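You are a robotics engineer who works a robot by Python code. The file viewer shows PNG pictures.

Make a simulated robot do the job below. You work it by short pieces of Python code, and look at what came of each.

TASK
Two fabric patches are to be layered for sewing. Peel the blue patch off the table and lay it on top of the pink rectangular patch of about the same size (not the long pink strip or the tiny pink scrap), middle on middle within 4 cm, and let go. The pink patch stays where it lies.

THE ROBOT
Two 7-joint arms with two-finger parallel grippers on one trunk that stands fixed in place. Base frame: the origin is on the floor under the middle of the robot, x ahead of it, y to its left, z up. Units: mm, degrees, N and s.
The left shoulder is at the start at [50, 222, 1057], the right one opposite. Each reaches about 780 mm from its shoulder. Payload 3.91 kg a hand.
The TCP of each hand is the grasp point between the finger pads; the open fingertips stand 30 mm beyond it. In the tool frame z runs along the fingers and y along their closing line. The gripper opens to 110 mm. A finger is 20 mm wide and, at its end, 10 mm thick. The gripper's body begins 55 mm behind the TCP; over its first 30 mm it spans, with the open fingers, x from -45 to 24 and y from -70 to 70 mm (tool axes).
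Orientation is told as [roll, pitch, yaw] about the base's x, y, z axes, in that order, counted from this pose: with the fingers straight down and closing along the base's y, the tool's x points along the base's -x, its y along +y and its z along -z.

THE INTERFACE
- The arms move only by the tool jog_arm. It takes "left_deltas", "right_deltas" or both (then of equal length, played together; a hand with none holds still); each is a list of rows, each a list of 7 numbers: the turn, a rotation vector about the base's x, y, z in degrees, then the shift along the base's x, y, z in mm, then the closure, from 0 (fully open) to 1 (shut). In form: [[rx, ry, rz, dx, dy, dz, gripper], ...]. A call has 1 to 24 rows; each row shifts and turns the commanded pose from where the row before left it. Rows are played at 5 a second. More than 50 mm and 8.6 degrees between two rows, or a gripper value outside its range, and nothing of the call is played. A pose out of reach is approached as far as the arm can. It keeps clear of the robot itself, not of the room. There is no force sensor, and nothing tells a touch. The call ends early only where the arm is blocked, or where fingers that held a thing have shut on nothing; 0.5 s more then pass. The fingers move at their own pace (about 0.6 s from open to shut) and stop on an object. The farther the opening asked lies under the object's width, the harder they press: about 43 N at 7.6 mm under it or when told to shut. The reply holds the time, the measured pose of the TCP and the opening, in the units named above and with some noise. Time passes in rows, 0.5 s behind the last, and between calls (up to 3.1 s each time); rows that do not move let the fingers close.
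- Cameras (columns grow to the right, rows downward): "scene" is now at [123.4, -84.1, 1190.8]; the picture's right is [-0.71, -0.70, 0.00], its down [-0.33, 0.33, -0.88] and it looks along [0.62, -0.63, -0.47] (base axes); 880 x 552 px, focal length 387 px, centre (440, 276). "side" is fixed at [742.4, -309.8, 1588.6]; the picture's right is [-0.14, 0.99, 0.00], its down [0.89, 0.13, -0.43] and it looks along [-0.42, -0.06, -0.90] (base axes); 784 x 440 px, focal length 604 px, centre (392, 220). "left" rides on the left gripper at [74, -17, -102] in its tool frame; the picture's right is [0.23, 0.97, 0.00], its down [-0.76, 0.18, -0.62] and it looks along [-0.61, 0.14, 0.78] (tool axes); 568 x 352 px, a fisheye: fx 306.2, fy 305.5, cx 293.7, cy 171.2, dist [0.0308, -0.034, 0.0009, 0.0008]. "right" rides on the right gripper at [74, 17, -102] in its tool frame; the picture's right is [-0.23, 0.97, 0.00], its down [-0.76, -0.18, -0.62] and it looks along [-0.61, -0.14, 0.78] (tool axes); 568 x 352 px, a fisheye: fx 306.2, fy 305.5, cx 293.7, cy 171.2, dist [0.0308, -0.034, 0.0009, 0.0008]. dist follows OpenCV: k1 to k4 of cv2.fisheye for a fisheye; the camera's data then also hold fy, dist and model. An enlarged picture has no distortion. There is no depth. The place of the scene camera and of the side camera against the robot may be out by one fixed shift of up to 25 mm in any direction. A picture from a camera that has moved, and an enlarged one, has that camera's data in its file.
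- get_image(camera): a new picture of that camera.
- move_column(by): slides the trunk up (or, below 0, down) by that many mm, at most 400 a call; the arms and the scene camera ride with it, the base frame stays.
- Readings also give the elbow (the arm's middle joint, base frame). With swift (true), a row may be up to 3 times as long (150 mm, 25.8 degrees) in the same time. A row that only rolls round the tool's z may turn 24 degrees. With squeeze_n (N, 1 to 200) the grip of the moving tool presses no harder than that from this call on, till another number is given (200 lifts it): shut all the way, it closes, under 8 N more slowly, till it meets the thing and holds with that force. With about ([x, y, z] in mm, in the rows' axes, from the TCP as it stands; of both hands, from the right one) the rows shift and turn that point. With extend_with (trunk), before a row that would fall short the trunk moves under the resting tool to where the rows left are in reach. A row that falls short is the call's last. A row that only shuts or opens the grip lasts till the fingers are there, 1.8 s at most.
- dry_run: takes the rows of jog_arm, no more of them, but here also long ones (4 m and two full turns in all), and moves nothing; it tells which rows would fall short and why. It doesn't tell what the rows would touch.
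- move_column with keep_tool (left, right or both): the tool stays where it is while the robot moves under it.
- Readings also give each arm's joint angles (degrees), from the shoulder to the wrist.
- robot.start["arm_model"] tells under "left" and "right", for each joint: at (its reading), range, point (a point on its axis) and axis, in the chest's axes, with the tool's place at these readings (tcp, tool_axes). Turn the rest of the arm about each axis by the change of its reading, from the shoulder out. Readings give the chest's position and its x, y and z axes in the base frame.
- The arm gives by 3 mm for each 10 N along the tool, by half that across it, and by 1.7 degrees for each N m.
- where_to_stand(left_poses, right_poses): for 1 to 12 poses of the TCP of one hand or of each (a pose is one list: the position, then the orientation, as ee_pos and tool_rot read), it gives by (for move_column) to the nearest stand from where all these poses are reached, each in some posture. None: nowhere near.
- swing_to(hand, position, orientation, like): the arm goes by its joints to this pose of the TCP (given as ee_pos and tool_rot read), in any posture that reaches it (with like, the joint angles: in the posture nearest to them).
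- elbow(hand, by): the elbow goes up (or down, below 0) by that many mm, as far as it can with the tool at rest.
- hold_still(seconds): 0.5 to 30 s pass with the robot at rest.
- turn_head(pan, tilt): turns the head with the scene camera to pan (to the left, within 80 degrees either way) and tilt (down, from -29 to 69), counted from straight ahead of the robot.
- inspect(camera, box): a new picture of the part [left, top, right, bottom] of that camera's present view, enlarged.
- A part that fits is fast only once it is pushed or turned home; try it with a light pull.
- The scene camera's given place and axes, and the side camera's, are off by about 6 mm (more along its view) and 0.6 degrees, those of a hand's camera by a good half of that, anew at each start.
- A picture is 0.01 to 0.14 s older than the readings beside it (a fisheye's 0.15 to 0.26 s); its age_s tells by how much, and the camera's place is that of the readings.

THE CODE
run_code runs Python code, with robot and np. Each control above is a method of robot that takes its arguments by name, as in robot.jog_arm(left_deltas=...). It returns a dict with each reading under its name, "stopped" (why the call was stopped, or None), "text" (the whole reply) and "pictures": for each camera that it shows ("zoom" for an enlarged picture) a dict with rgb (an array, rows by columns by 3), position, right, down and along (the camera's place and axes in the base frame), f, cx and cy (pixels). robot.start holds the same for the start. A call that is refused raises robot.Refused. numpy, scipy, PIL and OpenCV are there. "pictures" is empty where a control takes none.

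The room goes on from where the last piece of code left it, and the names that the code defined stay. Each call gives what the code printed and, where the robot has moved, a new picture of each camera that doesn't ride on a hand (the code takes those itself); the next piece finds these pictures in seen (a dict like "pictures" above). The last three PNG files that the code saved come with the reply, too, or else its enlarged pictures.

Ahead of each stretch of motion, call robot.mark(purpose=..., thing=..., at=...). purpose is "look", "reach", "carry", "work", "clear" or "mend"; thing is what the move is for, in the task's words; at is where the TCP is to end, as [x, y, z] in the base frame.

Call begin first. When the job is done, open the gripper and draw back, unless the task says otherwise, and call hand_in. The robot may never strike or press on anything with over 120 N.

Request:
begin()

```text
The code runs in /workdir/runs/start0.
time: 0.0
left_ee_pos: [401.1, -53.3, 970.7]
left_tool_rot: [0.2, 0.0, 0.1]
left_opening: 110.0
left_joint angles: [94.6, 3.4, -75.8, 85.4, 93.6, -104.8, 83.2]
left_elbow: [346.6, 220.3, 1087.9]
right_ee_pos: [282.7, -343.6, 1025.4]
right_tool_rot: [0.1, 0.0, 0.0]
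right_opening: 110.1
right_joint angles: [10.7, 106.8, 15.7, 125.0, -60.6, 101.1, -141.3]
right_elbow: [51.0, -507.2, 1149.9]
trunk travel left (down, up): [-299.0, 184.0]
chest position: [-0.0, -0.3, 1057.3]
chest axes: [[1.0, 0.0, 0.0], [0.0, 1.0, 0.0], [0.0, 0.0, 1.0]]
head pan, tilt: [-45.3, 28.0]
at 0 s; pictures: scene, side
```

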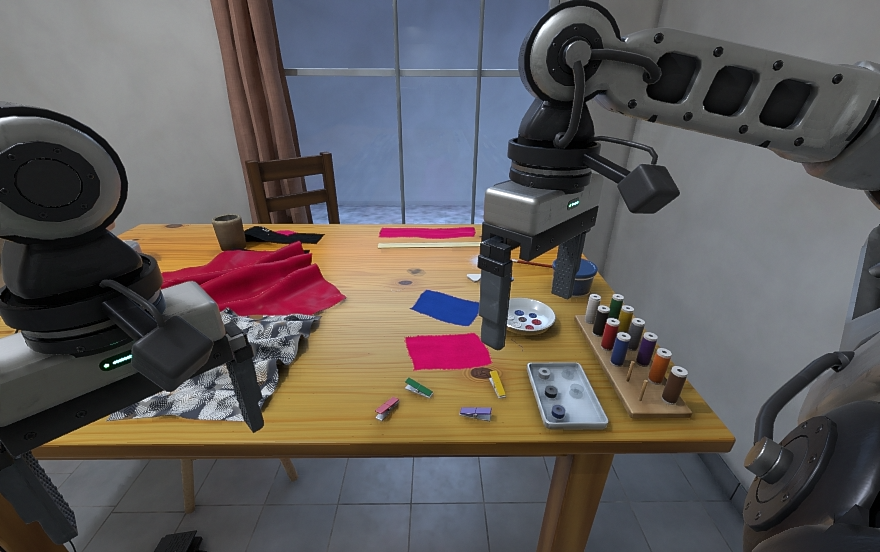

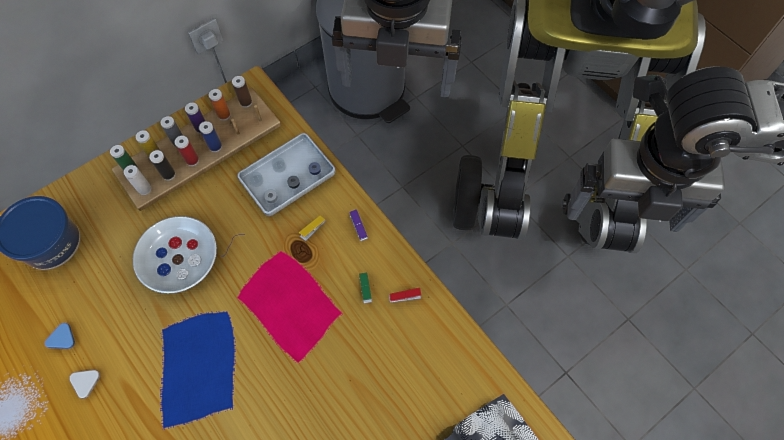

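```python
from PIL import Image
import cv2
S=robot.start
for k,v in S.items():
    if k not in('pictures',): print(k,v)
for c,p in S['pictures'].items():
    print(c,{k:v for k,v in p.items() if k!='rgb'})
z1=robot.inspect(camera='scene',box=[390,275,530,385])['pictures']['zoom']
z2=robot.inspect(camera='side',box=[130,230,370,440])['pictures']['zoom']
for z in (z1,z2): print({k:v for k,v in z.items() if k!='rgb'}, z['rgb'].shape)
Image.fromarray(z1['rgb']).save('z1.png');Image.fromarray(z2['rgb']).save('z2.png')
```

```text
stopped None
text time: 0.0
left_ee_pos: [401.1, -53.3, 970.7]
left_tool_rot: [0.2, 0.0, 0.1]
left_opening: 110.0
left_joint angles: [94.6, 3.4, -75.8, 85.4, 93.6, -104.8, 83.2]
left_elbow: [346.6, 220.3, 1087.9]
right_ee_pos: [282.7, -343.6, 1025.4]
right_tool_rot: [0.1, 0.0, 0.0]
right_opening: 110.1
right_joint angles: [10.7, 106.8, 15.7, 125.0, -60.6, 101.1, -141.3]
right_elbow: [51.0, -507.2, 1149.9]
trunk travel left (down, up): [-299.0, 184.0]
chest position: [-0.0, -0.3, 1057.3]
chest axes: [[1.0, 0.0, 0.0], [0.0, 1.0, 0.0], [0.0, 0.0, 1.0]]
head pan, tilt: [-45.3, 28.0]
time 0.0
left_ee_pos [401.1, -53.3, 970.7]
left_tool_rot [0.2, 0.0, 0.1]
left_opening 110.0
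left_joint angles [94.6, 3.4, -75.8, 85.4, 93.6, -104.8, 83.2]
left_elbow [346.6, 220.3, 1087.9]
right_ee_pos [282.7, -343.6, 1025.4]
right_tool_rot [0.1, 0.0, 0.0]
right_opening 110.1
right_joint angles [10.7, 106.8, 15.7, 125.0, -60.6, 101.1, -141.3]
right_elbow [51.0, -507.2, 1149.9]
trunk travel left (down, up) [-299.0, 184.0]
chest position [-0.0, -0.3, 1057.3]
chest axes [[1.0, 0.0, 0.0], [0.0, 1.0, 0.0], [0.0, 0.0, 1.0]]
head pan, tilt [-45.3, 28.0]
arm_model {'left': {'at': [94.59, 3.37, -75.78, 85.44, 93.55, -104.77, 83.16], 'range': [[-66.0, 170.0], [-23.0, 147.0], [-147.0, 147.0], [2.0, 144.0], [-164.0, 164.0], [-115.0, 115.0], [-172.0, 172.0]], 'point': [[50.0, 157.8, 0.0], [50.0, 222.2, 0.0], [138.8, 227.5, 7.1], [346.9, 220.4, 28.8], [377.4, 134.6, 53.5], [400.1, -53.4, 103.4], [400.1, -53.4, 48.4]], 'axis': [[0.0, -1.0, 0.0], [-0.08, 0.0, 0.9968], [-0.9951, -0.0588, -0.0799], [0.0919, -0.2452, -0.9651], [-0.1162, 0.9599, -0.255], [-0.9928, -0.1201, 0.0002], [0.0002, 0.0, 1.0]], 'slides': [False, False, False, False, False, False, False], 'tcp': [400.1, -53.4, -86.6], 'tool_axes': [[-1.0, -0.0011, 0.0002], [-0.0011, 1.0, 0.0], [-0.0002, 0.0, -1.0]]}, 'right': {'at': [10.67, 106.8, 15.74, 125.02, -60.63, 101.06, -141.32], 'range': [[-66.0, 170.0], [-23.0, 147.0], [-147.0, 147.0], [2.0, 144.0], [-164.0, 164.0], [-115.0, 115.0], [-172.0, 172.0]], 'point': [[50.0, -157.8, 0.0], [50.0, -222.2, 0.0], [45.2, -307.7, 25.4], [52.0, -505.6, 93.2], [132.1, -463.8, 120.5], [282.1, -343.7, 158.1], [282.1, -343.7, 103.1]], 'axis': [[0.0, -1.0, 0.0], [-0.9827, 0.0, -0.1851], [-0.0535, -0.9573, 0.2841], [-0.4372, 0.2782, 0.8553], [0.766, 0.6135, 0.1919], [-0.6251, 0.7805, 0.0], [0.0, 0.0, -1.0]], 'slides': [False, False, False, False, False, False, False], 'tcp': [282.1, -343.7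, -31.9], 'tool_axes': [[-1.0, -0.0002, 0.0], [-0.0002, 1.0, 0.0], [0.0, 0.0, -1.0]]}}
scene {'position': array([ 123.4,  -84.1, 1190.8]), 'right': array([-0.7102, -0.704 ,  0.    ]), 'down': array([-0.3306,  0.3335, -0.8829]), 'along': array([ 0.6215, -0.627 , -0.4696]), 'f': 387.4, 'cx': 440.0, 'cy': 276.0, 'age_s': 0.041}
right {'position': array([ 208.8, -327.6, 1128. ]), 'right': array([2.248e-01, 9.744e-01, 2.000e-04]), 'down': array([ 0.7615, -0.1759,  0.6238]), 'along': array([ 0.6079, -0.1401, -0.7815]), 'f': 306.2, 'cx': 293.7, 'cy': 171.2, 'fy': 305.5, 'dist': array([ 0.0308, -0.034 ,  0.0009,  0.0008]), 'model': 'fisheye', 'age_s': 0.193}
left {'position': array([ 325.4,  -70.9, 1072.5]), 'right': array([-0.2292,  0.9734, -0.0012]), 'down': array([0.7606, 0.1798, 0.6238]), 'along': array([ 0.6074,  0.1421, -0.7817]), 'f': 306.2, 'cx': 293.7, 'cy': 171.2, 'fy': 305.5, 'dist': array([ 0.0308, -0.034 ,  0.0009,  0.0008]), 'model': 'fisheye', 'age_s': 0.187}
side {'position': array([ 742.4, -309.8, 1588.6]), 'right': array([-0.1399,  0.9902,  0.    ]), 'down': array([ 0.8949,  0.1264, -0.4279]), 'along': array([-0.4237, -0.0598, -0.9038]), 'f': 604.4, 'cx': 392.0, 'cy': 220.0, 'age_s': 0.017}
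{'position': array([ 123.4,  -84.1, 1190.8]), 'right': array([-0.7102, -0.704 ,  0.    ]), 'down': array([-0.3306,  0.3335, -0.8829]), 'along': array([ 0.6215, -0.627 , -0.4696]), 'f': 1944.2, 'cx': 339.6, 'cy': 5.0, 'age_s': 0.041} (552, 880, 3)
{'position': array([ 742.4, -309.8, 1588.6]), 'right': array([-0.1399,  0.9902,  0.    ]), 'down': array([ 0.8949,  0.1264, -0.4279]), 'along': array([-0.4237, -0.0598, -0.9038]), 'f': 1266.5, 'cx': 689.5, 'cy': -21.0, 'age_s': 0.017} (440, 784, 3)
at 0 s; pictures: z1.png, z2.png
```

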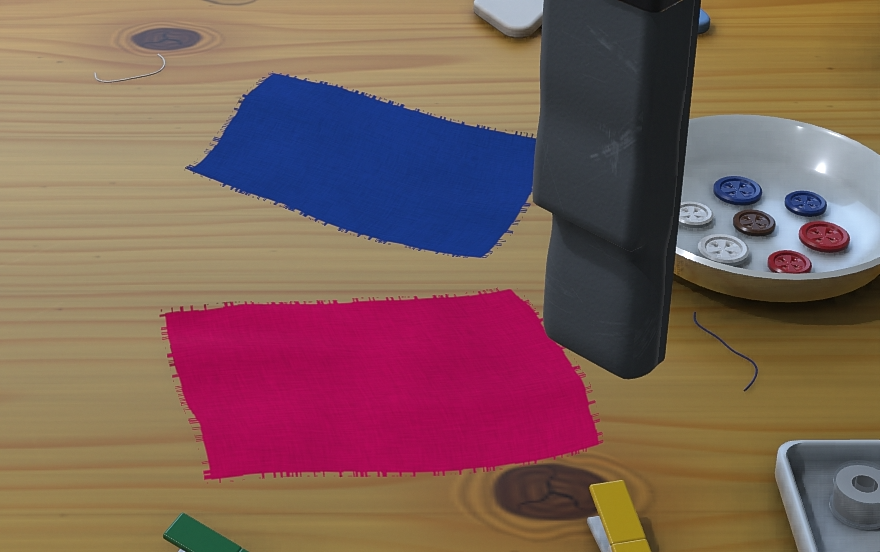

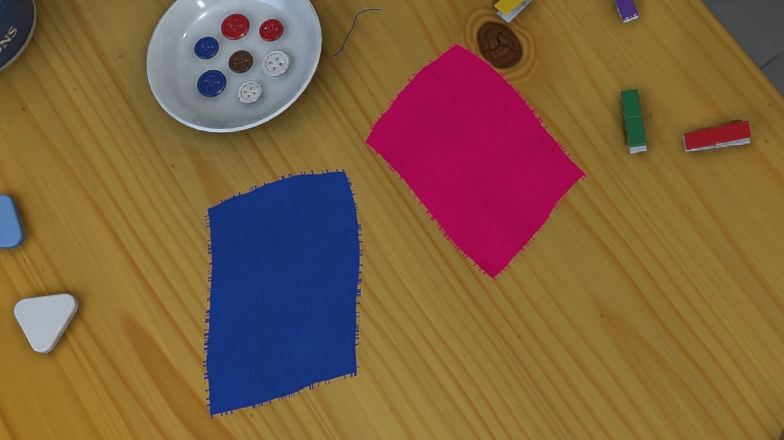

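```python
def ray(p,u,v):
    if p.get('model')=='fisheye':
        K=np.array([[p['f'],0,p['cx']],[0,p['fy'],p['cy']],[0,0,1.]])
        x,y=cv2.fisheye.undistortPoints(np.array([[[u,v]]],float),K,np.array(p['dist'],float))[0,0]
    else:
        x,y=(u-p['cx'])/p['f'],(v-p['cy'])/p['f']
    d=np.array(p['along'])+x*np.array(p['right'])+y*np.array(p['down'])
    return np.array(p['position'],float),d/np.linalg.norm(d)
def tri(rs):
    A=np.zeros((3,3));b=np.zeros(3)
    for o,d in rs:
        M=np.eye(3)-np.outer(d,d);A+=M;b+=M@o
    X=np.linalg.solve(A,b)
    return X,[round(float(np.linalg.norm(np.cross(X-o,d))),1) for o,d in rs]
def onz(p,u,v,z):
    o,d=ray(p,u,v);return o+d*(z-o[2])/d[2]
def proj(p,X):
    q=np.array(X,float)-p['position'];c=np.array([q@p['right'],q@p['down'],q@p['along']])
    if p.get('model')=='fisheye':
        K=np.array([[p['f'],0,p['cx']],[0,p['fy'],p['cy']],[0,0,1.]])
        return cv2.fisheye.distortPoints(np.array([[c[:2]/c[2]]]),K,np.array(p['dist'],float))[0,0]
    return np.array([p['cx']+p['f']*c[0]/c[2],p['cy']+p['f']*c[1]/c[2]])
np.set_printoptions(precision=1,suppress=True)
pairs={'p1':((601,443),(457,44)),'p2':((207,479),(586,176)),'p3':((164,314),(494,278)),'p4':((511,290),(366,142)),
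'b1':((486,257),(345,171)),'b2':((188,168),(356,375)),'b3':((272,73),(211,416)),'knot':((548,492),(500,45))}
for k,(a,b) in pairs.items(): print(k,tri([ray(z1,*a),ray(z2,*b)]))
r=robot.get_image(camera='right')['pictures']['right']; l=robot.get_image(camera='left')['pictures']['left']
Image.fromarray(r['rgb']).resize((1136,704),Image.LANCZOS).save('r.png');Image.fromarray(l['rgb']).resize((1136,704),Image.LANCZOS).save('l.png')
```

```text
p1 (array([ 424. , -520.7,  744.2]), [4.1, 4.1])
p2 (array([ 506.6, -412. ,  744.4]), [3.5, 3.5])
p3 (array([ 584.2, -459.9,  746.2]), [3.5, 3.5])
p4 (array([ 504.3, -567.7,  742.8]), [4.1, 4.1])
b1 (array([ 526.2, -577.5,  742.2]), [3.6, 3.6])
b2 (array([ 656.9, -535.5,  743.6]), [3.4, 3.4])
b3 (array([ 694.4, -620.9,  740.2]), [4.1, 4.1])
knot (array([ 420.9, -489.2,  744.6]), [4.8, 4.8])
at 0 s; pictures: r.png, l.png
```

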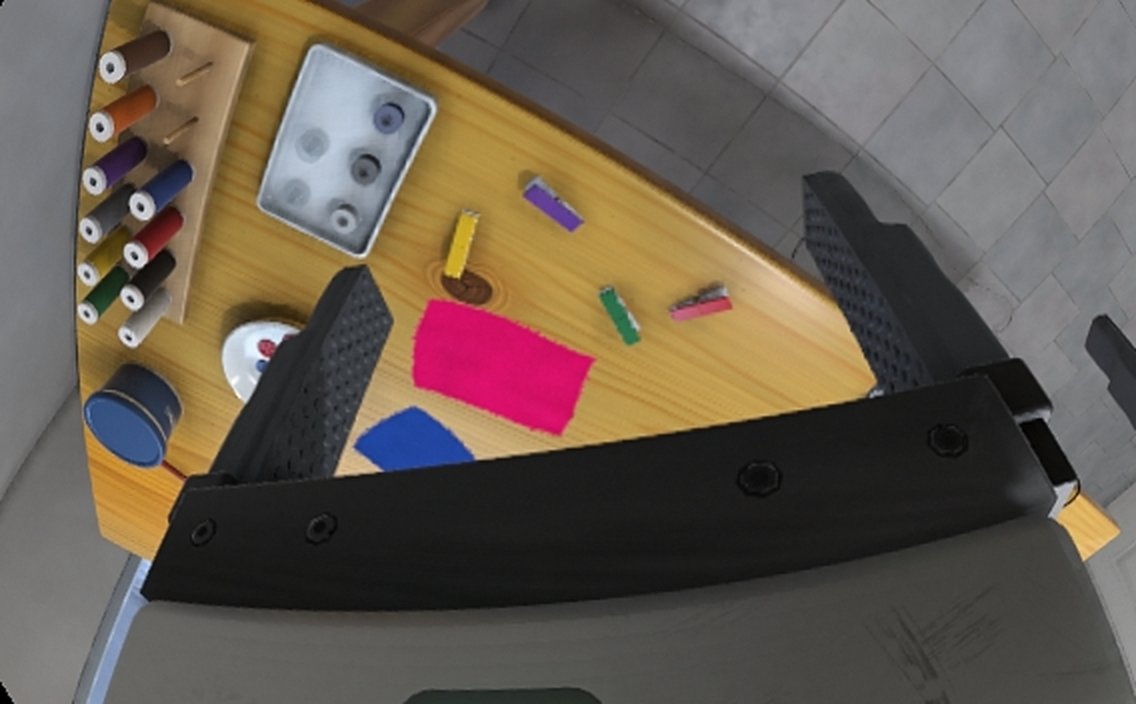

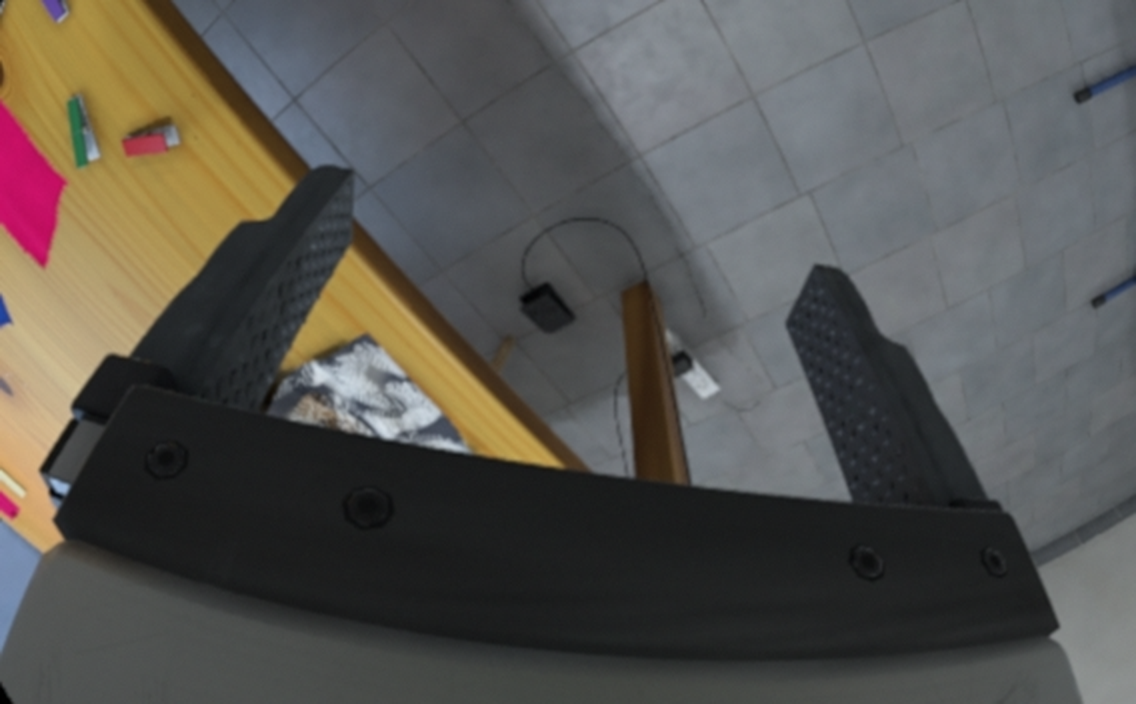

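```python
zr=robot.inspect(camera='right',box=[165,125,325,240])['pictures']['zoom']
zl=robot.inspect(camera='left',box=[0,20,110,170])['pictures']['zoom']
for z in (zr,zl): print({k:v for k,v in z.items() if k!='rgb'}, z['rgb'].shape)
Image.fromarray(zr['rgb']).resize((1136,704),Image.LANCZOS).save('zr.png');Image.fromarray(zl['rgb']).resize((1136,704),Image.LANCZOS).save('zl.png')
```

```text
{'position': array([ 208.8, -327.6, 1128. ]), 'right': array([0.2, 1. , 0. ]), 'down': array([ 0.8, -0.2,  0.6]), 'along': array([ 0.6, -0.1, -0.8]), 'f': 1020.3, 'cx': 461.6, 'cy': 242.3, 'age_s': 0.193} (568, 568, 3)
{'position': array([ 325.4,  -70.9, 1072.5]), 'right': array([-0.2,  1. , -0. ]), 'down': array([0.8, 0.2, 0.6]), 'along': array([ 0.6,  0.1, -0.8]), 'f': 558.1, 'cx': 946.3, 'cy': 529.3, 'age_s': 0.187} (568, 568, 3)
at 0 s; pictures: zr.png, zl.png
```

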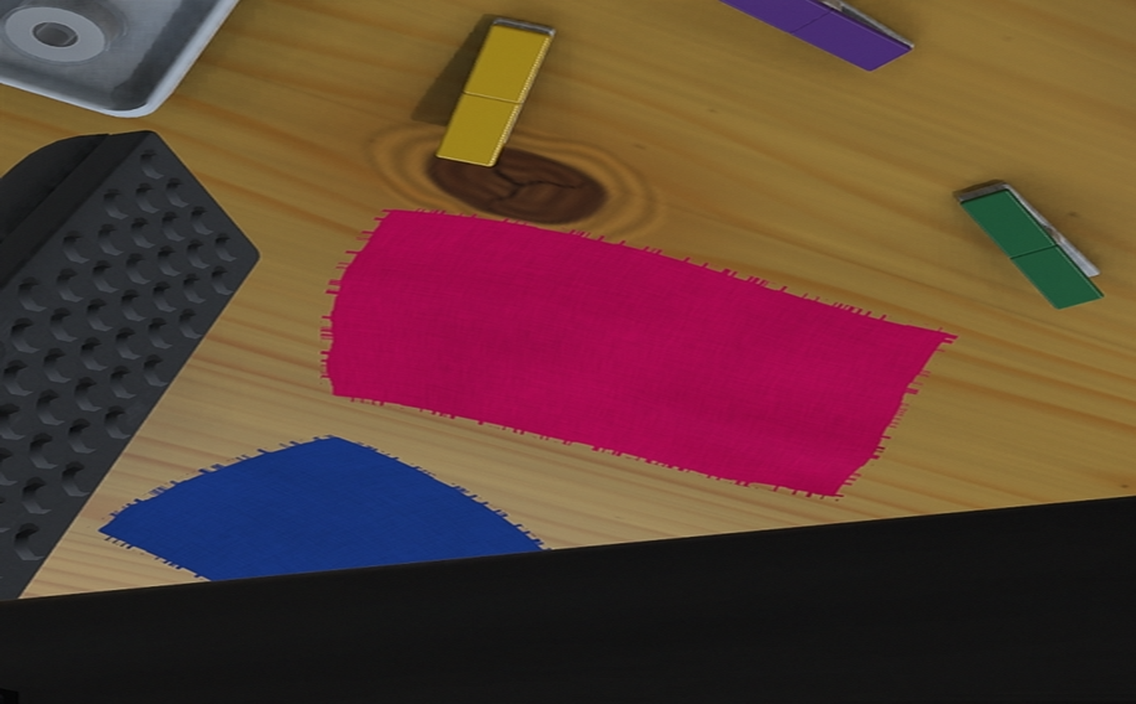

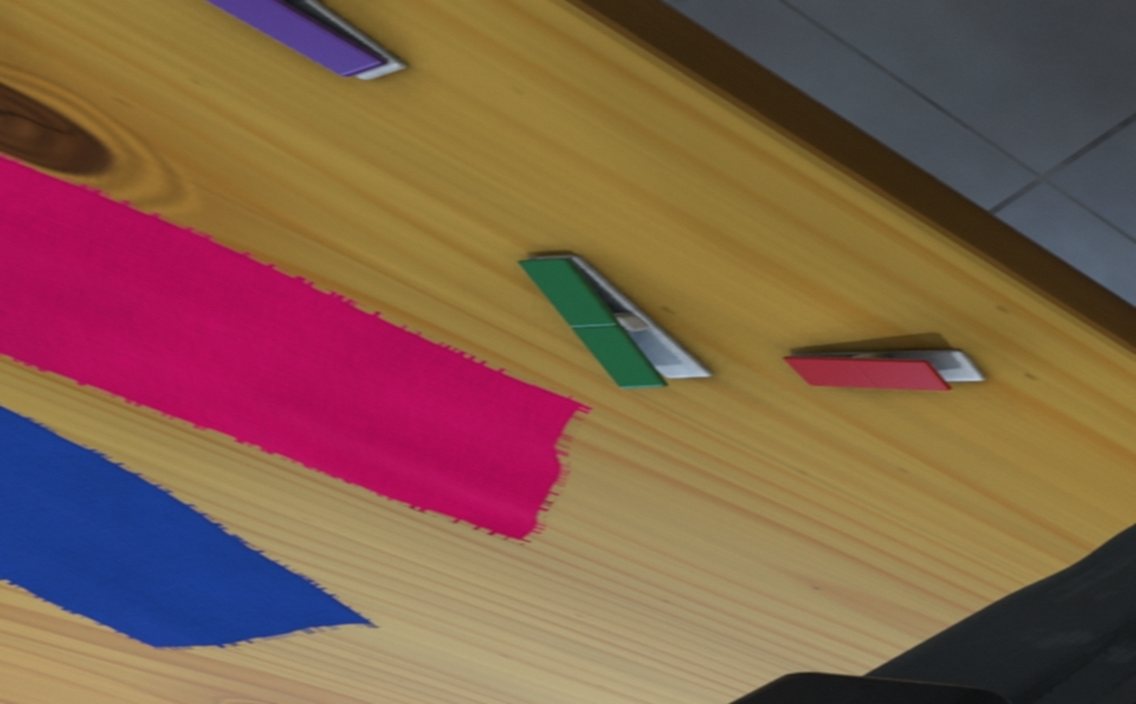

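```python
cv=lambda u,v:((u+.5)/2-.5,(v+.5)*568/704-.5)
R_={'p1':cv(390,211),'p2':cv(950,336),'p3':cv(836,495),'p4':cv(334,394),'b1':cv(334,436),'b4':cv(102,530),'knot':cv(519,184)}
L_={'p2':cv(582,406),'p3':cv(524,539),'b2':cv(370,624),'b3':cv(157,646)}
pairs['b4']=(None,(208,209))
for k,(a,b) in pairs.items():
    rs={}
    if a: rs['scene']=ray(z1,*a)
    rs['side']=ray(z2,*b)
    if k in R_: rs['r']=ray(zr,*R_[k])
    if k in L_: rs['l']=ray(zl,*L_[k])
    print(k,list(rs),tri(list(rs.values())))
    if 'r' in rs and 'l' in rs: print('   hands',tri([rs['r'],rs['l']]))
    if 'r' in rs: print('   r+side',tri([rs['r'],rs['side']]))
    for n,(o,d) in rs.items(): print('      ',n,o+d*(745-o[2])/d[2])
```

```text
p1 ['scene', 'side', 'r'] (array([ 427.5, -512. ,  751.2]), [6.0, 10.4, 12.3])
   r+side (array([ 430.1, -509.9,  758.8]), [10.5, 10.5])
       scene [ 424.5 -515.2  745. ]
       side [ 421.6 -524.   745. ]
       r [ 438.5 -505.   745. ]
p2 ['scene', 'side', 'r', 'l'] (array([ 509.5, -403. ,  756.7]), [9.5, 10.5, 12.6, 4.1])
   hands (array([ 504.8, -389.7,  771.3]), [0.6, 0.6])
   r+side (array([ 511.1, -401.8,  763.6]), [10.9, 10.9])
       scene [ 507.  -408.1  745. ]
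       side [ 505. -415.  745.]
       r [ 525.8 -394.   745. ]
       l [ 521.3 -418.1  745. ]
p3 ['scene', 'side', 'r', 'l'] (array([ 586.8, -450.2,  759.2]), [10.8, 10.4, 11.9, 5.6])
   hands (array([ 581.4, -436.4,  772.4]), [1.1, 1.1])
   r+side (array([ 587.6, -448.8,  766.1]), [10.5, 10.5])
       scene [ 586.1 -457.2  745. ]
       side [ 582.2 -463.3  745. ]
       r [ 608.5 -444.4  745. ]
       l [ 606.3 -471.   745. ]
p4 ['scene', 'side', 'r'] (array([ 507.5, -558.9,  750.9]), [7.0, 9.8, 11.9])
   r+side (array([ 509.7, -556.3,  759.3]), [9.7, 9.7])
       scene [ 503.3 -560.5  745. ]
       side [ 502.4 -570.6  745. ]
       r [ 520.9 -554.   745. ]
b1 ['scene', 'side', 'r'] (array([ 529.2, -568.3,  750.8]), [7.6, 9.4, 12.2])
   r+side (array([ 531.5, -565.5,  759.4]), [9.5, 9.5])
       scene [ 524.3 -570.2  745. ]
       side [ 524.7 -579.8  745. ]
       r [ 543.5 -563.7  745. ]
b2 ['scene', 'side', 'l'] (array([ 659.2, -532.1,  753.9]), [9.5, 4.6, 10.0])
       scene [ 655.7 -530.3  745. ]
       side [ 655.4 -538.3  745. ]
       l [ 683.6 -554.4  745. ]
b3 ['scene', 'side', 'l'] (array([ 695.9, -616.1,  752.1]), [10.7, 4.8, 10.5])
       scene [ 688.7 -610.4  745. ]
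       side [ 692.6 -622.9  745. ]
       l [ 720.9 -641.5  745. ]
knot ['scene', 'side', 'r'] (array([ 423.9, -480.5,  751.4]), [5.2, 11.3, 12.3])
   r+side (array([ 426.1, -479. ,  758.4]), [11.2, 11.2])
       scene [ 421.9 -483.5  745. ]
       side [ 418.  -493.2  745. ]
       r [ 434.  -472.4  745. ]
b4 ['side', 'r'] (array([ 570.5, -649.1,  760.4]), [9.1, 9.1])
   r+side (array([ 570.5, -649.1,  760.4]), [9.1, 9.1])
       side [ 563.6 -665.   745. ]
       r [ 584.5 -651.   745. ]
at 0 s; pictures: none, as the robot has not moved
```

```python
from scipy.spatial.transform import Rotation as Rot
R0=np.diag([-1.,1,-1])
def toolR(rot): return Rot.from_euler('xyz',rot,degrees=True).as_matrix()@R0
def tips(pos,rot,op):
    R=toolR(rot);out=[]
    for s in(-1,1):
        out.append([np.array(pos)+R@np.array([x,s*(op/2+t),30]) for x,t in((-10,0),(10,0),(10,10),(-10,10))])
    return out
def draw(p,polys,name,sc=1):
    im=np.ascontiguousarray(cv2.resize(p['rgb'],None,fx=sc,fy=sc,interpolation=cv2.INTER_CUBIC))
    for P in polys:
        pts=np.array([(proj(p,X)+.5)*sc-.5 for X in P])
        cv2.polylines(im,[np.round(pts).astype(np.int32)],True,(0,255,0),1)
    Image.fromarray(im).save(name)
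T=tips(S['right_ee_pos'],S['right_tool_rot'],110)+tips(S['left_ee_pos'],S['left_tool_rot'],110)
za=robot.inspect(camera='scene',box=[450,230,620,360])['pictures']['zoom']
zb=robot.inspect(camera='side',box=[320,10,480,110])['pictures']['zoom']
zc=robot.inspect(camera='side',box=[560,160,730,260])['pictures']['zoom']
draw(za,T,'a.png');draw(zb,T,'b.png');draw(zc,T,'c.png')
```

```text
at 0 s; pictures: a.png, b.png, c.png
```

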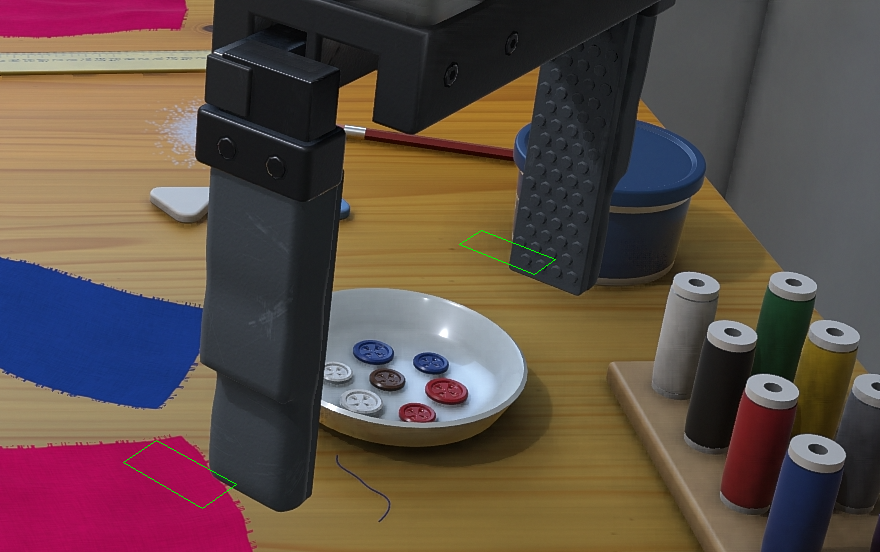

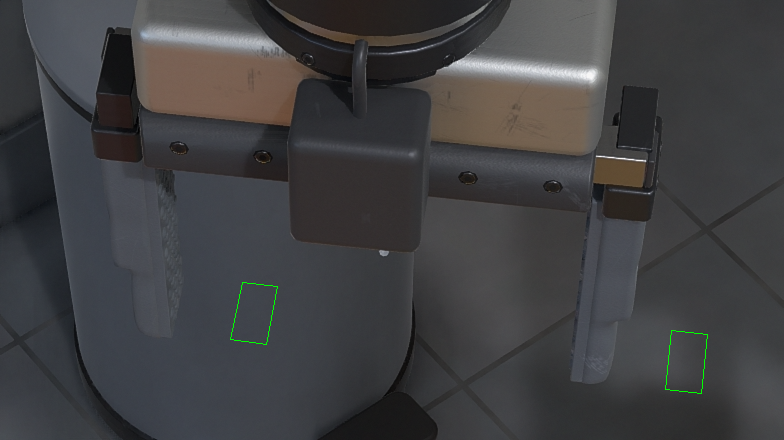

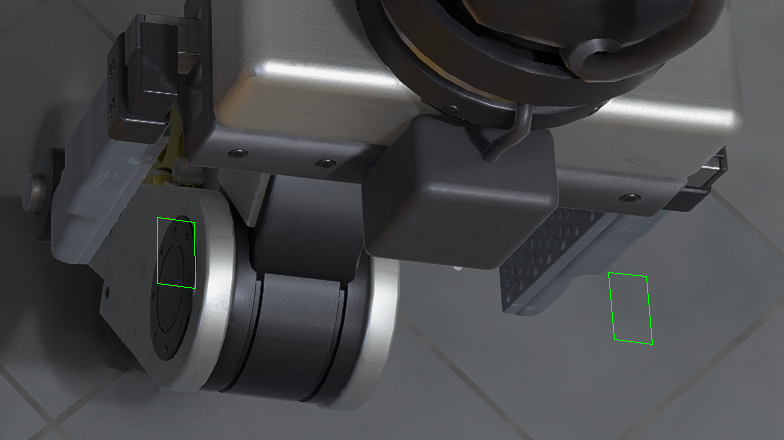

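```python
zd=robot.inspect(camera='scene',box=[200,370,320,450])['pictures']['zoom']
ze=robot.inspect(camera='right',box=[140,105,230,195])['pictures']['zoom']
zf=robot.inspect(camera='right',box=[365,60,455,150])['pictures']['zoom']
draw(zd,T,'a.png');draw(ze,T[:2],'b.png');draw(zf,T[:2],'c.png')
```

```text
at 0 s; pictures: a.png, b.png, c.png
```

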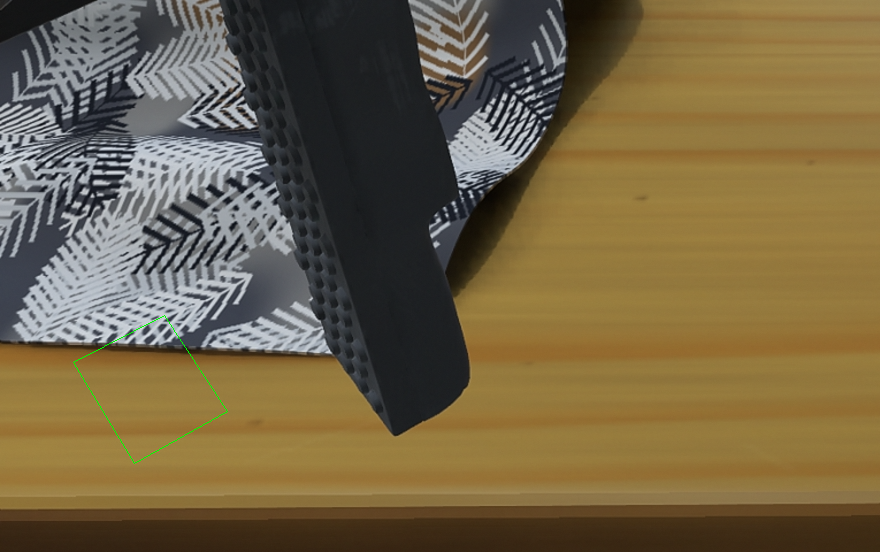

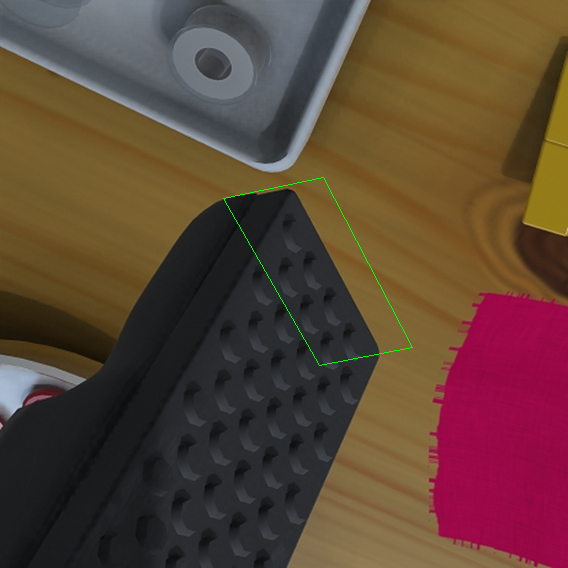

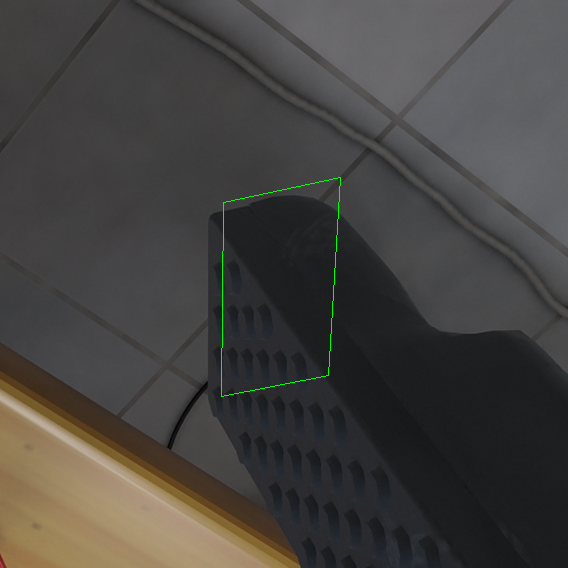

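```python
from scipy.optimize import least_squares
cams=['scene','side','right','left']
obs=[]
for k,(a,b) in pairs.items():
    if a: obs.append(('scene',z1,k,a))
    obs.append(('side',z2,k,b))
for k,a in R_.items(): obs.append(('right',zr,k,a))
for k,a in L_.items(): obs.append(('left',zl,k,a))
# fingertip obs: cam,pic,hand,(sx tool,sy tool),uv
fobs=[('scene',za,'right',(-1,-1),(510,267)),('scene',za,'right',(1,-1),(582,295)),('scene',za,'right',(1,1),(311,495)),
('scene',zd,'left',(1,-1),(395,436)),('scene',zd,'left',(-1,-1),(329,345)),
('side',zb,'right',(-1,-1),(171,337)),('side',zb,'right',(-1,1),(571,381)),('side',zc,'left',(-1,-1),(88,264)),('side',zc,'left',(-1,1),(502,312)),
('right',ze,'right',(1,-1),(293,188)),('right',ze,'right',(-1,-1),(381,354)),('right',zf,'right',(1,1),(209,214)),('right',zf,'right',(-1,1),(208,402))]
def corr(p,c,x):
    i=cams.index(c);t=x[3+6*i:6+6*i];w=x[6+6*i:9+6*i]
    M=np.array([p['right'],p['down'],p['along']]).T
    q=dict(p);q['position']=np.array(p['position'])+M@t+(x[:3] if i<2 else 0)
    M2=M@Rot.from_rotvec(np.radians(w)).as_matrix()
    q['right'],q['down'],q['along']=M2.T
    return q
def solve():
    keys=sorted({o[2] for o in obs})
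    def res(x):
        r=list(x[:3]/15)
        for i in range(4):
            s=1 if i<2 else .55
            r+=list(x[3+6*i:6+6*i]/(np.array([3.5,3.5,5])*s))+list(x[6+6*i:9+6*i]/(.4*s))
        r+=[(x[28]-10)/.5,x[29]/.7,(x[30]-30)/.7]
        for c,p,k,uv in obs:
            j=31+2*keys.index(k)
            r+=list((proj(corr(p,c,x),[x[j],x[j+1],x[27]])-uv)/2.)
        for c,p,h,(sx,sy),uv in fobs:
            if c==h:
                M=np.array([p['right'],p['down'],p['along']]).T
                pos=np.array(p['position'])-toolR(S[h+'_tool_rot'])@np.array([74,17,-102]);sg=6
            else: pos=np.array(S[h+'_ee_pos']);sg=p['f']/np.linalg.norm(pos-p['position'])*.8
            X=pos+toolR(S[h+'_tool_rot'])@np.array([sx*x[28],sy*(55+x[29]),x[30]])
            r+=list((proj(corr(p,c,x),X)-uv)/sg)
        return np.array(r)
    x0=np.zeros(31+2*len(keys));x0[27:31]=[765,10,0,30]
    for j,k in enumerate(keys):
        o=[o for o in obs if o[2]==k][-1];x0[31+2*j:33+2*j]=onz(o[1],*o[3],765)[:2]
    s=least_squares(res,x0,loss='soft_l1');x=s.x
    sd=np.sqrt(np.diag(np.linalg.inv(s.jac.T@s.jac)))
    print('cost',s.cost,len(s.fun),'shift',x[:3],'z',x[27],'+-',sd[27],'finger',x[28:31])
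    for i,c in enumerate(cams): print(c,x[3+6*i:6+6*i],np.round(x[6+6*i:9+6*i],2).tolist())
    P={k:x[31+2*j:33+2*j] for j,k in enumerate(keys)};print(P)
    return x,P
X,P=solve()
ang=lambda v:np.degrees(np.arctan2(v[1],v[0]))
for n in 'bp':
    c=sum(P[n+str(i)] for i in(1,2,3,4))/4
    L=(P[n+'2']+P[n+'3']-P[n+'1']-P[n+'4'])/2;W=(P[n+'4']+P[n+'3']-P[n+'1']-P[n+'2'])/2
    print(n,c,np.linalg.norm(L),ang(L),np.linalg.norm(W),ang(W))
def rowto(p0,r0,p1,r1,g):
    w=Rot.from_matrix(toolR(r1)@toolR(r0).T).as_rotvec(degrees=True)
    return [*map(float,w),*map(float,np.array(p1)-np.array(p0)),g]
for tilt in (10,15,20,25):
    rot=[0,-tilt,-69];u=np.array([np.cos(np.radians(20)),np.sin(np.radians(20))])
    tip=np.array([*((P['b1']+P['b4'])/2+22*u),X[27]]);tcp=tip-toolR(rot)[:,2]*30
    print(tilt,tcp,robot.dry_run(right_deltas=[rowto(S['right_ee_pos'],S['right_tool_rot'],tcp+[0,0,70],rot,.6),[0,0,0,0,0,-70,.6]])['text'])
```

```text
cost 14.148511505157757 112 shift [ 4.1 24.4 10.3] z 760.4300704887582 +- 1.9479295422754674 finger [ 9.8  0.8 29.9]
scene [-0.8 -0.3 -4.5] [0.58, 0.34, -0.08]
side [-0.9  0.7  0.6] [-0.11, 0.16, 0.39]
right [ 1.4  0.  -0.4] [0.08, -0.01, -0.06]
left [ 1.6 -0.3  8.1] [-0.0, 0.22, 0.07]
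{'b1': array([ 529.7, -553. ]), 'b2': array([ 661.3, -513.4]), 'b3': array([ 697. , -596.2]), 'b4': array([ 569. , -636.9]), 'knot': array([ 425.3, -464.9]), 'p1': array([ 428.6, -496.5]), 'p2': array([ 511.9, -389.2]), 'p3': array([ 590.6, -438.1]), 'p4': array([ 508.2, -543.4])}
b [ 614.2 -574.9] 135.8858206200454 17.183154281002516 91.35300169851455 -65.76384768852986
p [ 509.8 -466.8] 134.81154496261922 52.05620425159287 92.50408466298356 -31.16940504390661
10 [ 568.1 -582.5  790. ] right hand would fall short: row 1, 2 (row 1: joint 1 at its end (1 is at the shoulder); short by 42.0 mm and 7.0 degrees; no clear posture reaches the last pose from here; it does with the tool turned by [-12.0, -27.0, 4.0] degrees about the base axes; with extend_with the robot looks for a place from which the rows are in reach)
15 [ 567.2 -580.2  789.4] right hand would fall short: row 1, 2 (row 1: joint 1 at its end (1 is at the shoulder); short by 31.0 mm and 5.0 degrees; no clear posture reaches the last pose from here; it does with the tool turned by [-12.0, -27.0, 6.0] degrees about the base axes; with extend_with the robot looks for a place from which the rows are in reach)
20 [ 566.3 -577.8  788.6] right hand would fall short: row 1, 2 (row 1: joint 1 at its end (1 is at the shoulder); short by 18.0 mm and 3.0 degrees; another posture of the arm reaches the last pose; with extend_with the robot looks for a place from which the rows are in reach)
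25 [ 565.4 -575.6  787.6] right hand would fall short: row 1, 2 (row 1: joint 1 at its end (1 is at the shoulder); short by 8.0 mm and 1.0 degrees; another posture of the arm reaches the last pose; with extend_with the robot looks for a place from which the rows are in reach)
at 0 s; pictures: scene, side
```

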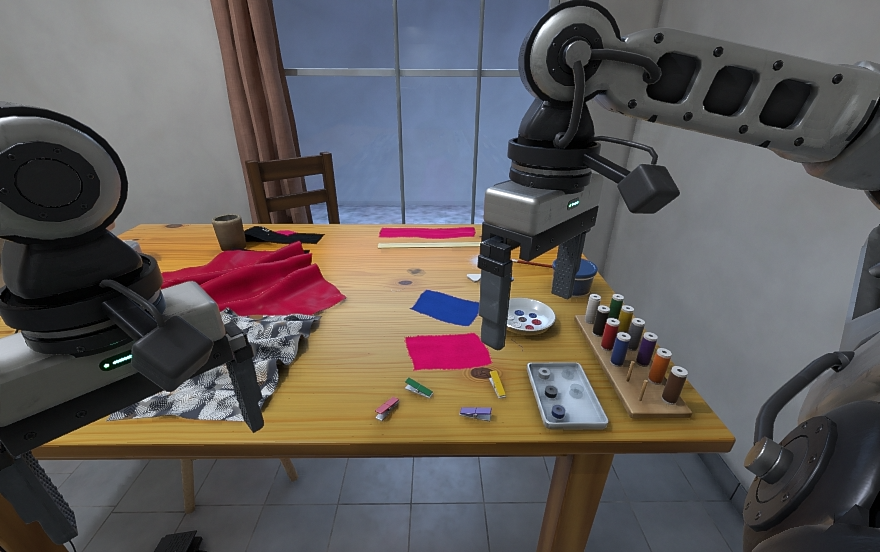

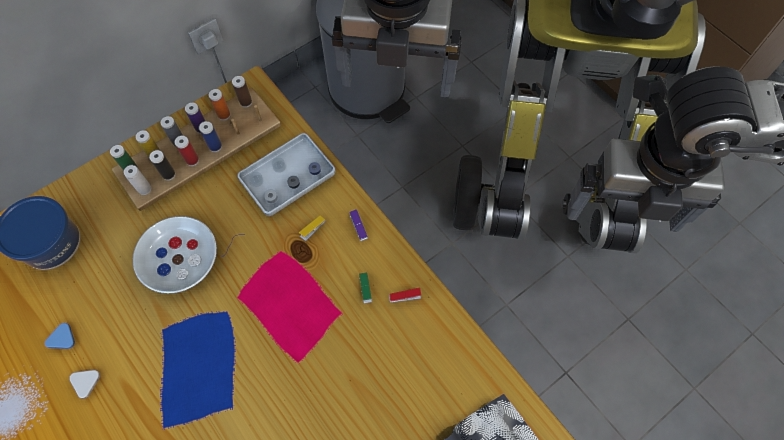

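```python
AM=S['arm_model']['right'];chest=np.array(S['chest position'])
def fk(q,chest=chest):
    R=np.eye(3);t=np.zeros(3);pts=[]
    for i in range(7):
        a=np.array(AM['axis'][i]);a=a/np.linalg.norm(a);p=np.array(AM['point'][i])
        pts.append(R@p+t+chest)
        Ri=Rot.from_rotvec(a*np.radians(q[i]-AM['at'][i])).as_matrix()
        t=t+R@(p-Ri@p);R=R@Ri
    return R@np.array(AM['tcp'])+t+chest,R@np.array(AM['tool_axes']).T,pts
lo,hi=np.array(AM['range']).T
def ik(pos,rot,q0,w=.02):
    def f(q):
        p,R,_=fk(q)
        return np.r_[p-pos,3*Rot.from_matrix(R@toolR(rot).T).as_rotvec(degrees=True),w*(q-q0)]
    s=least_squares(f,np.clip(q0,lo+3.1,hi-3.1),bounds=(lo+3,hi-3));return s.x,np.linalg.norm(s.fun[:6])
G=(P['b1']+P['b4'])/2+20*u
for tilt,yaw in ((20,-66),(24,-66),(28,-66),(32,-66)):
    rot=np.array([0,-tilt,yaw]);tip=np.array([*G,X[27]]);tcp=tip-toolR(rot)[:,2]*30
    q=np.array(S['right_joint angles'])
    for s in np.linspace(0,1,13)[1:]:
        q,e=ik(np.array(S['right_ee_pos'])*(1-s)+tcp*s,rot*s,q)
    print(tilt,yaw,tcp,q,round(e,1),'elbow',fk(q)[2][3],'wrist dist',np.linalg.norm(fk(q)[2][5]-fk(q)[2][1]))
    print('   ',robot.dry_run(right_deltas=[rowto(S['right_ee_pos'],S['right_tool_rot'],tcp+[0,0,70],rot,.6),[0,0,0,0,0,-70,.6]])['text'])
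    print('   ',robot.where_to_stand(right_poses=[[*map(float,tcp),*map(float,rot)]])['text'])
```

```text
20 -66 [ 563.9 -578.7  788.6] [ -63.   141.4    0.    61.9  -44.3   31.5 -119.4] 44.2 elbow [ 266.5 -408.  1145.2] wrist dist 522.9687861405707
    right hand would fall short: row 1, 2 (row 1: joint 1, 2 at its end (1 is at the shoulder); short by 13.0 mm and 2.0 degrees; another posture of the arm reaches the last pose; with extend_with the robot looks for a place from which the rows are in reach)
    by: None
24 -66 [ 563.1 -576.9  787.8] [ -63.   142.     0.    63.6  -51.5   29.6 -112.3] 40.3 elbow [ 268.2 -405.6 1146.1] wrist dist 518.8146226811801
    right hand would fall short: row 1, 2 (row 1: joint 1 at its end (1 is at the shoulder); short by 6.0 mm and 1.0 degrees; another posture of the arm reaches the last pose; with extend_with the robot looks for a place from which the rows are in reach)
    by: None
28 -66 [ 562.4 -575.2  786.9] [ -63.   142.6    0.    65.5  -60.1   28.2 -103.9] 37.4 elbow [ 269.8 -403.2 1146.9] wrist dist 514.2065761817647
    right hand would fall short: row 2 (row 2: joint 1, 2 at its end (1 is at the shoulder); short by 60.0 mm and 0.0 degrees; another posture of the arm reaches the last pose; with extend_with the robot looks for a place from which the rows are in reach)
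    by: -100.0
32 -66 [ 561.6 -573.6  785.9] [-63.  143.2   0.   67.5 -69.6  27.3 -94.5] 35.5 elbow [ 271.3 -400.9 1147.7] wrist dist 509.1692779787549
    right hand would fall short: row 2 (row 2: joint 1, 2 at its end (1 is at the shoulder); short by 53.0 mm and 0.0 degrees; another posture of the arm reaches the last pose; with extend_with the robot looks for a place from which the rows are in reach)
    by: -100.0
at 0 s; pictures: scene, side
```

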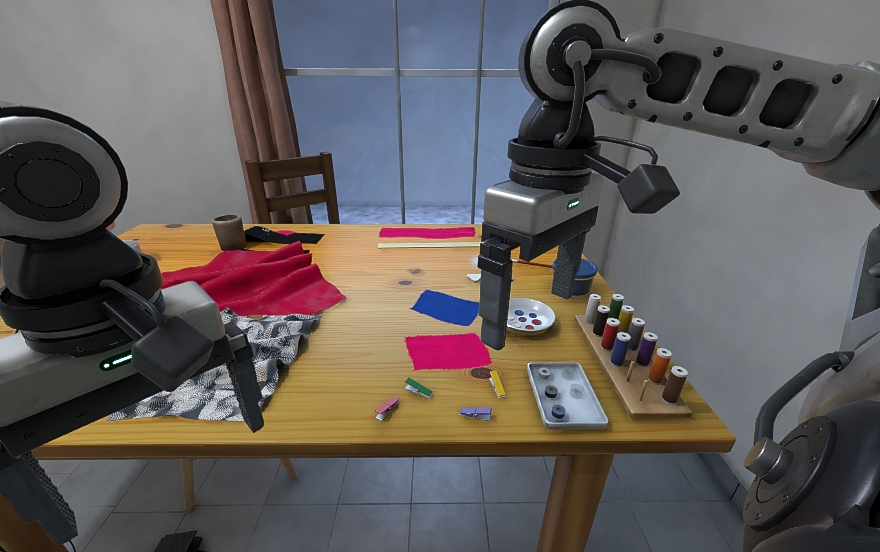

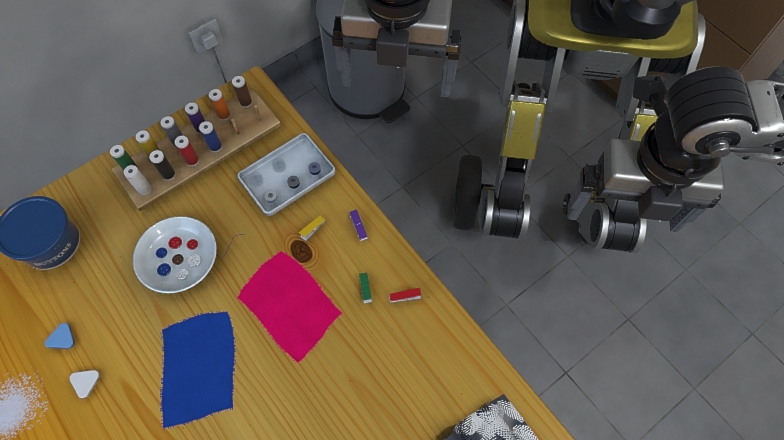

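```python
rng=np.random.default_rng(0)
q0=np.array(S['right_joint angles'])
for tilt in (18,22,25):
    rot=np.array([0,-tilt,-66]);tip=np.array([*G,X[27]+3]);tcp=tip-toolR(rot)[:,2]*30
    sols=[]
    for i in range(60):
        q,e=ik(tcp,rot,rng.uniform(lo+10,hi-10),w=.002)
        if e<.5: sols.append(q)
    sols.sort(key=lambda q:np.linalg.norm(q-q0))
    print(tilt,len(sols))
    for q in sols[:10]: print('  ',q,round(np.linalg.norm(q-q0)),fk(q)[2][3],round(np.linalg.norm(fk(q)[2][5]-fk(q)[2][1])))
```

```text
18 41
   [  69.8   37.5  -32.6   21.4 -149.1   76.3 -136.7] 173 [ 283.6 -395.2  989.4] 583
   [  75.2   41.1  -66.    21.4 -120.3   72.2 -132.6] 174 [ 280.5 -404.5 1004.9] 583
   [  76.7   41.5  -73.4   21.4 -114.2   71.1 -132. ] 176 [ 280.5 -405.5 1008.7] 583
   [  77.8   41.7  -78.5   21.4 -109.8   70.3 -131.6] 178 [ 280.7 -406.  1011.3] 583
   [  81.9   41.8  -97.7   21.4  -93.7   67.3 -130.9] 188 [ 282.3 -406.3 1021.3] 583
   [  86.5   40.6 -120.5   21.4  -73.7   63.5 -131.4] 203 [ 286.  -403.3 1032.5] 583
   [  90.2   25.5  144.    21.4   28.1   57.3 -148.3] 223 [ 313.6 -361.3 1042. ] 583
   [  90.2   25.5  144.    21.4   28.1   57.3 -148.3] 223 [ 313.6 -361.3 1042. ] 583
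   [  85.1   21.8  113.4   21.4   63.2   61.7 -153.3] 224 [ 317.9 -350.  1026.3] 583
   [  72.5   23.3   51.5   21.4  129.4   73.7 -151.9] 244 [ 308.6 -354.8  989. ] 583
22 43
   [  67.1   43.9  -49.7   33.8 -136.    75.3 -127.3] 162 [ 262.2 -418.1  981.6] 572
   [  61.2   37.4  -19.3   33.8 -161.    79.5 -134.4] 166 [ 269.7 -398.2  958.1] 572
   [  72.5   46.2  -68.6   33.8 -121.9   71.7 -124.3] 167 [ 261.4 -424.6  998.3] 572
   [  83.3   46.9 -101.5   33.8  -97.9   64.5 -121.4] 185 [ 265.8 -426.4 1027.9] 572
   [  84.8   46.6 -106.1   33.8  -94.5   63.4 -121.3] 188 [ 267.  -425.7 1031.9] 572
   [  85.6   46.4 -108.7   33.8  -92.5   62.8 -121.3] 190 [ 267.7 -425.2 1034.1] 572
   [  86.1   46.3 -110.3   33.8  -91.3   62.4 -121.3] 191 [ 268.1 -424.9 1035.5] 572
   [  87.3   46.  -114.    33.8  -88.5   61.5 -121.3] 193 [ 269.2 -424.  1038.6] 572
   [  92.7   43.4 -133.5   33.8  -72.3   56.8 -122.2] 209 [ 276.6 -416.5 1054.2] 572
   [  95.1   41.4 -144.    33.8  -62.7   54.2 -123.5] 218 [ 281.5 -410.6 1061.7] 572
25 42
   [  58.7   40.5  -26.8   39.9 -155.6   78.9 -129.3] 159 [ 257.5 -409.1  951.9] 564
   [  58.3   39.9  -24.7   39.9 -157.3   79.2 -129.9] 160 [ 258.3 -407.2  950. ] 564
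   [  74.3   49.1  -78.    39.9 -118.7   69.1 -118.3] 168 [ 252.9 -434.7 1004.4] 564
   [  83.9   49.  -103.    39.9 -102.    63.  -115.8] 184 [ 258.1 -434.6 1030.4] 564
   [  86.4   48.6 -109.8   39.9  -97.3   61.2 -115.5] 189 [ 260.2 -433.2 1037.3] 564
   [  86.6   48.5 -110.3   39.9  -96.9   61.1 -115.5] 189 [ 260.4 -433.1 1037.8] 564
   [  86.8   48.4 -111.    39.9  -96.5   60.9 -115.4] 190 [ 260.6 -432.9 1038.4] 564
   [  88.3   48.  -115.1   39.9  -93.5   59.8 -115.3] 193 [ 262.1 -431.8 1042.6] 564
   [  89.8   47.5 -119.2   39.9  -90.5   58.7 -115.3] 196 [ 263.7 -430.4 1046.6] 564
   [  97.1   42.9 -144.    39.9  -70.2   51.6 -116.7] 218 [ 276.2 -416.7 1069.2] 564
at 0 s; pictures: none, as the robot has not moved
```

```python
rotG=np.array([0,-22,-66.]);tip=np.array([*G,X[27]+3]);tcpG=tip-toolR(rotG)[:,2]*30
hov=tcpG-toolR(rotG)[:,2]*75
qh,e=ik(hov,rotG,np.array([72,52,-60,45,-118,80,-122.]));print(hov,qh,e)
for s in np.linspace(0,1,11):
    p,R,pts=fk(q0+(qh-q0)*s);print(round(s,1),p,np.round(R[:,2],2).tolist(),'elbow',pts[3],'wrist',pts[5])
sc=corr(S['pictures']['scene'],'scene',X);sd=corr(S['pictures']['side'],'side',X)
print('plate',[onz(sd,*a,778) for a in((175,255),(175,293),(216,255),(200,286))])
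print('table corner',onz(sd,259,67,760),onz(sd,35,193,760),'spool',tri([ray(sd,238,81),ray(sc,679,371)]))
print('wall foot',onz(sc,700,458,0),onz(sc,740,520,0),onz(sd,275,85,0),onz(sd,318,60,0))
```

```text
[ 552.1 -552.2  860.8] [  74.7   53.3  -63.6   52.7 -125.3   85.2 -117.6] 0.003164359381349724
0.0 [ 282.  -344.1 1025.4] [-0.0, 0.0, -1.0] elbow [  52.  -505.9 1150.5] wrist [ 282.1 -344.1 1215.4]
0.1 [ 315.8 -379.1 1021.8] [0.1, 0.07, -0.99] elbow [  50.8 -513.7 1122.1] wrist [ 297.5 -392.5 1210.4]
0.2 [ 346.4 -415.4 1010. ] [0.17, 0.11, -0.98] elbow [  55.7 -518.5 1094.2] wrist [ 313.3 -436.7 1195.8]
0.3 [ 374.7 -449.2  990.1] [0.23, 0.13, -0.96] elbow [  66.6 -520.2 1068.1] wrist [ 331.4 -473.9 1173.4]
0.4 [ 401.7 -477.7  963.9] [0.26, 0.13, -0.96] elbow [  82.8 -518.8 1045. ] wrist [ 352.8 -501.8 1145.9]
0.5 [ 428.  -499.7  934.3] [0.26, 0.1, -0.96] elbow [ 103.6 -514.3 1026. ] wrist [ 377.8 -519.5 1116.5]
0.6 [ 453.9 -515.4  904.9] [0.25, 0.06, -0.97] elbow [ 128.  -506.9 1012. ] wrist [ 405.8 -527.1 1088.3]
0.7 [ 479.4 -526.2  879.4] [0.23, -0.0, -0.97] elbow [ 154.9 -496.6 1003.7] wrist [ 435.7 -525.7 1064.3]
0.8 [ 504.4 -534.5  861.3] [0.2, -0.09, -0.98] elbow [ 183.  -483.6 1001.4] wrist [ 466.2 -517.1 1046.7]
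0.9 [ 528.7 -542.5  854.1] [0.17, -0.21, -0.96] elbow [ 211.  -468.2 1005.2] wrist [ 495.8 -503.5 1037.1]
1.0 [ 552.1 -552.2  860.8] [0.15, -0.34, -0.93] elbow [ 237.6 -450.6 1015. ] wrist [ 523.2 -487.1 1036.9]
plate [array([ 462.1, -644.4,  778. ]), array([ 518.5, -627.9,  778. ]), array([ 454.2, -585. ,  778. ]), array([ 503.6, -595.5,  778. ])]
table corner [  94.7 -607.4  760. ] [ 383.5 -899.3  760. ] spool (array([ 180.5, -607. ,  827.9]), [1.4, 1.4])
wall foot [  110.  -1365.6     0. ] [  -36.7 -1207.      0. ] [-431.5 -830.2    0. ] [-551.6 -709.9    0. ]
at 0 s; pictures: none, as the robot has not moved
```

```python
G=(P['b1']+P['b4'])/2+23*u
tip=np.array([*G,X[27]+3]);tcpG=tip-toolR(rotG)[:,2]*30
hov=tcpG-toolR(rotG)[:,2]*75
fl=lambda a:[float(v) for v in a]
robot.mark(purpose='reach',thing='blue patch',at=fl(tcpG))
m=robot.swing_to(hand='right',position=fl(hov),orientation=fl(rotG),like=fl(qh));print(m['text'])
r1=robot.get_image(camera='right')['pictures']['right']
poly=lambda n:[[*P[n+str(i)],X[27]] for i in(1,2,3,4)]
draw(corr(r1,'right',X),[poly('b'),poly('p')],'r.png',2)
```

```text
time: 2.9
left_ee_pos: [401.2, -53.2, 970.8]
left_tool_rot: [0.2, 0.0, 0.1]
left_opening: 110.0
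left_joint angles: [94.6, 3.4, -75.7, 85.4, 93.6, -104.8, 83.2]
left_elbow: [344.5, 220.6, 1086.8]
right_ee_pos: [555.5, -550.7, 861.6]
right_tool_rot: [-0.1, -22.1, -65.8]
right_opening: 110.1
right_joint angles: [75.6, 52.8, -64.9, 51.8, -124.8, 84.8, -117.8]
right_elbow: [237.2, -449.7, 1019.7]
trunk travel left (down, up): [-299.0, 184.0]
chest position: [0.1, -0.3, 1056.8]
chest axes: [[1.0, 0.0, -0.0001], [0.0, 1.0, 0.0], [0.0001, 0.0, 1.0]]
head pan, tilt: [-45.3, 28.0]
at 3 s; pictures: scene, side, r.png
```

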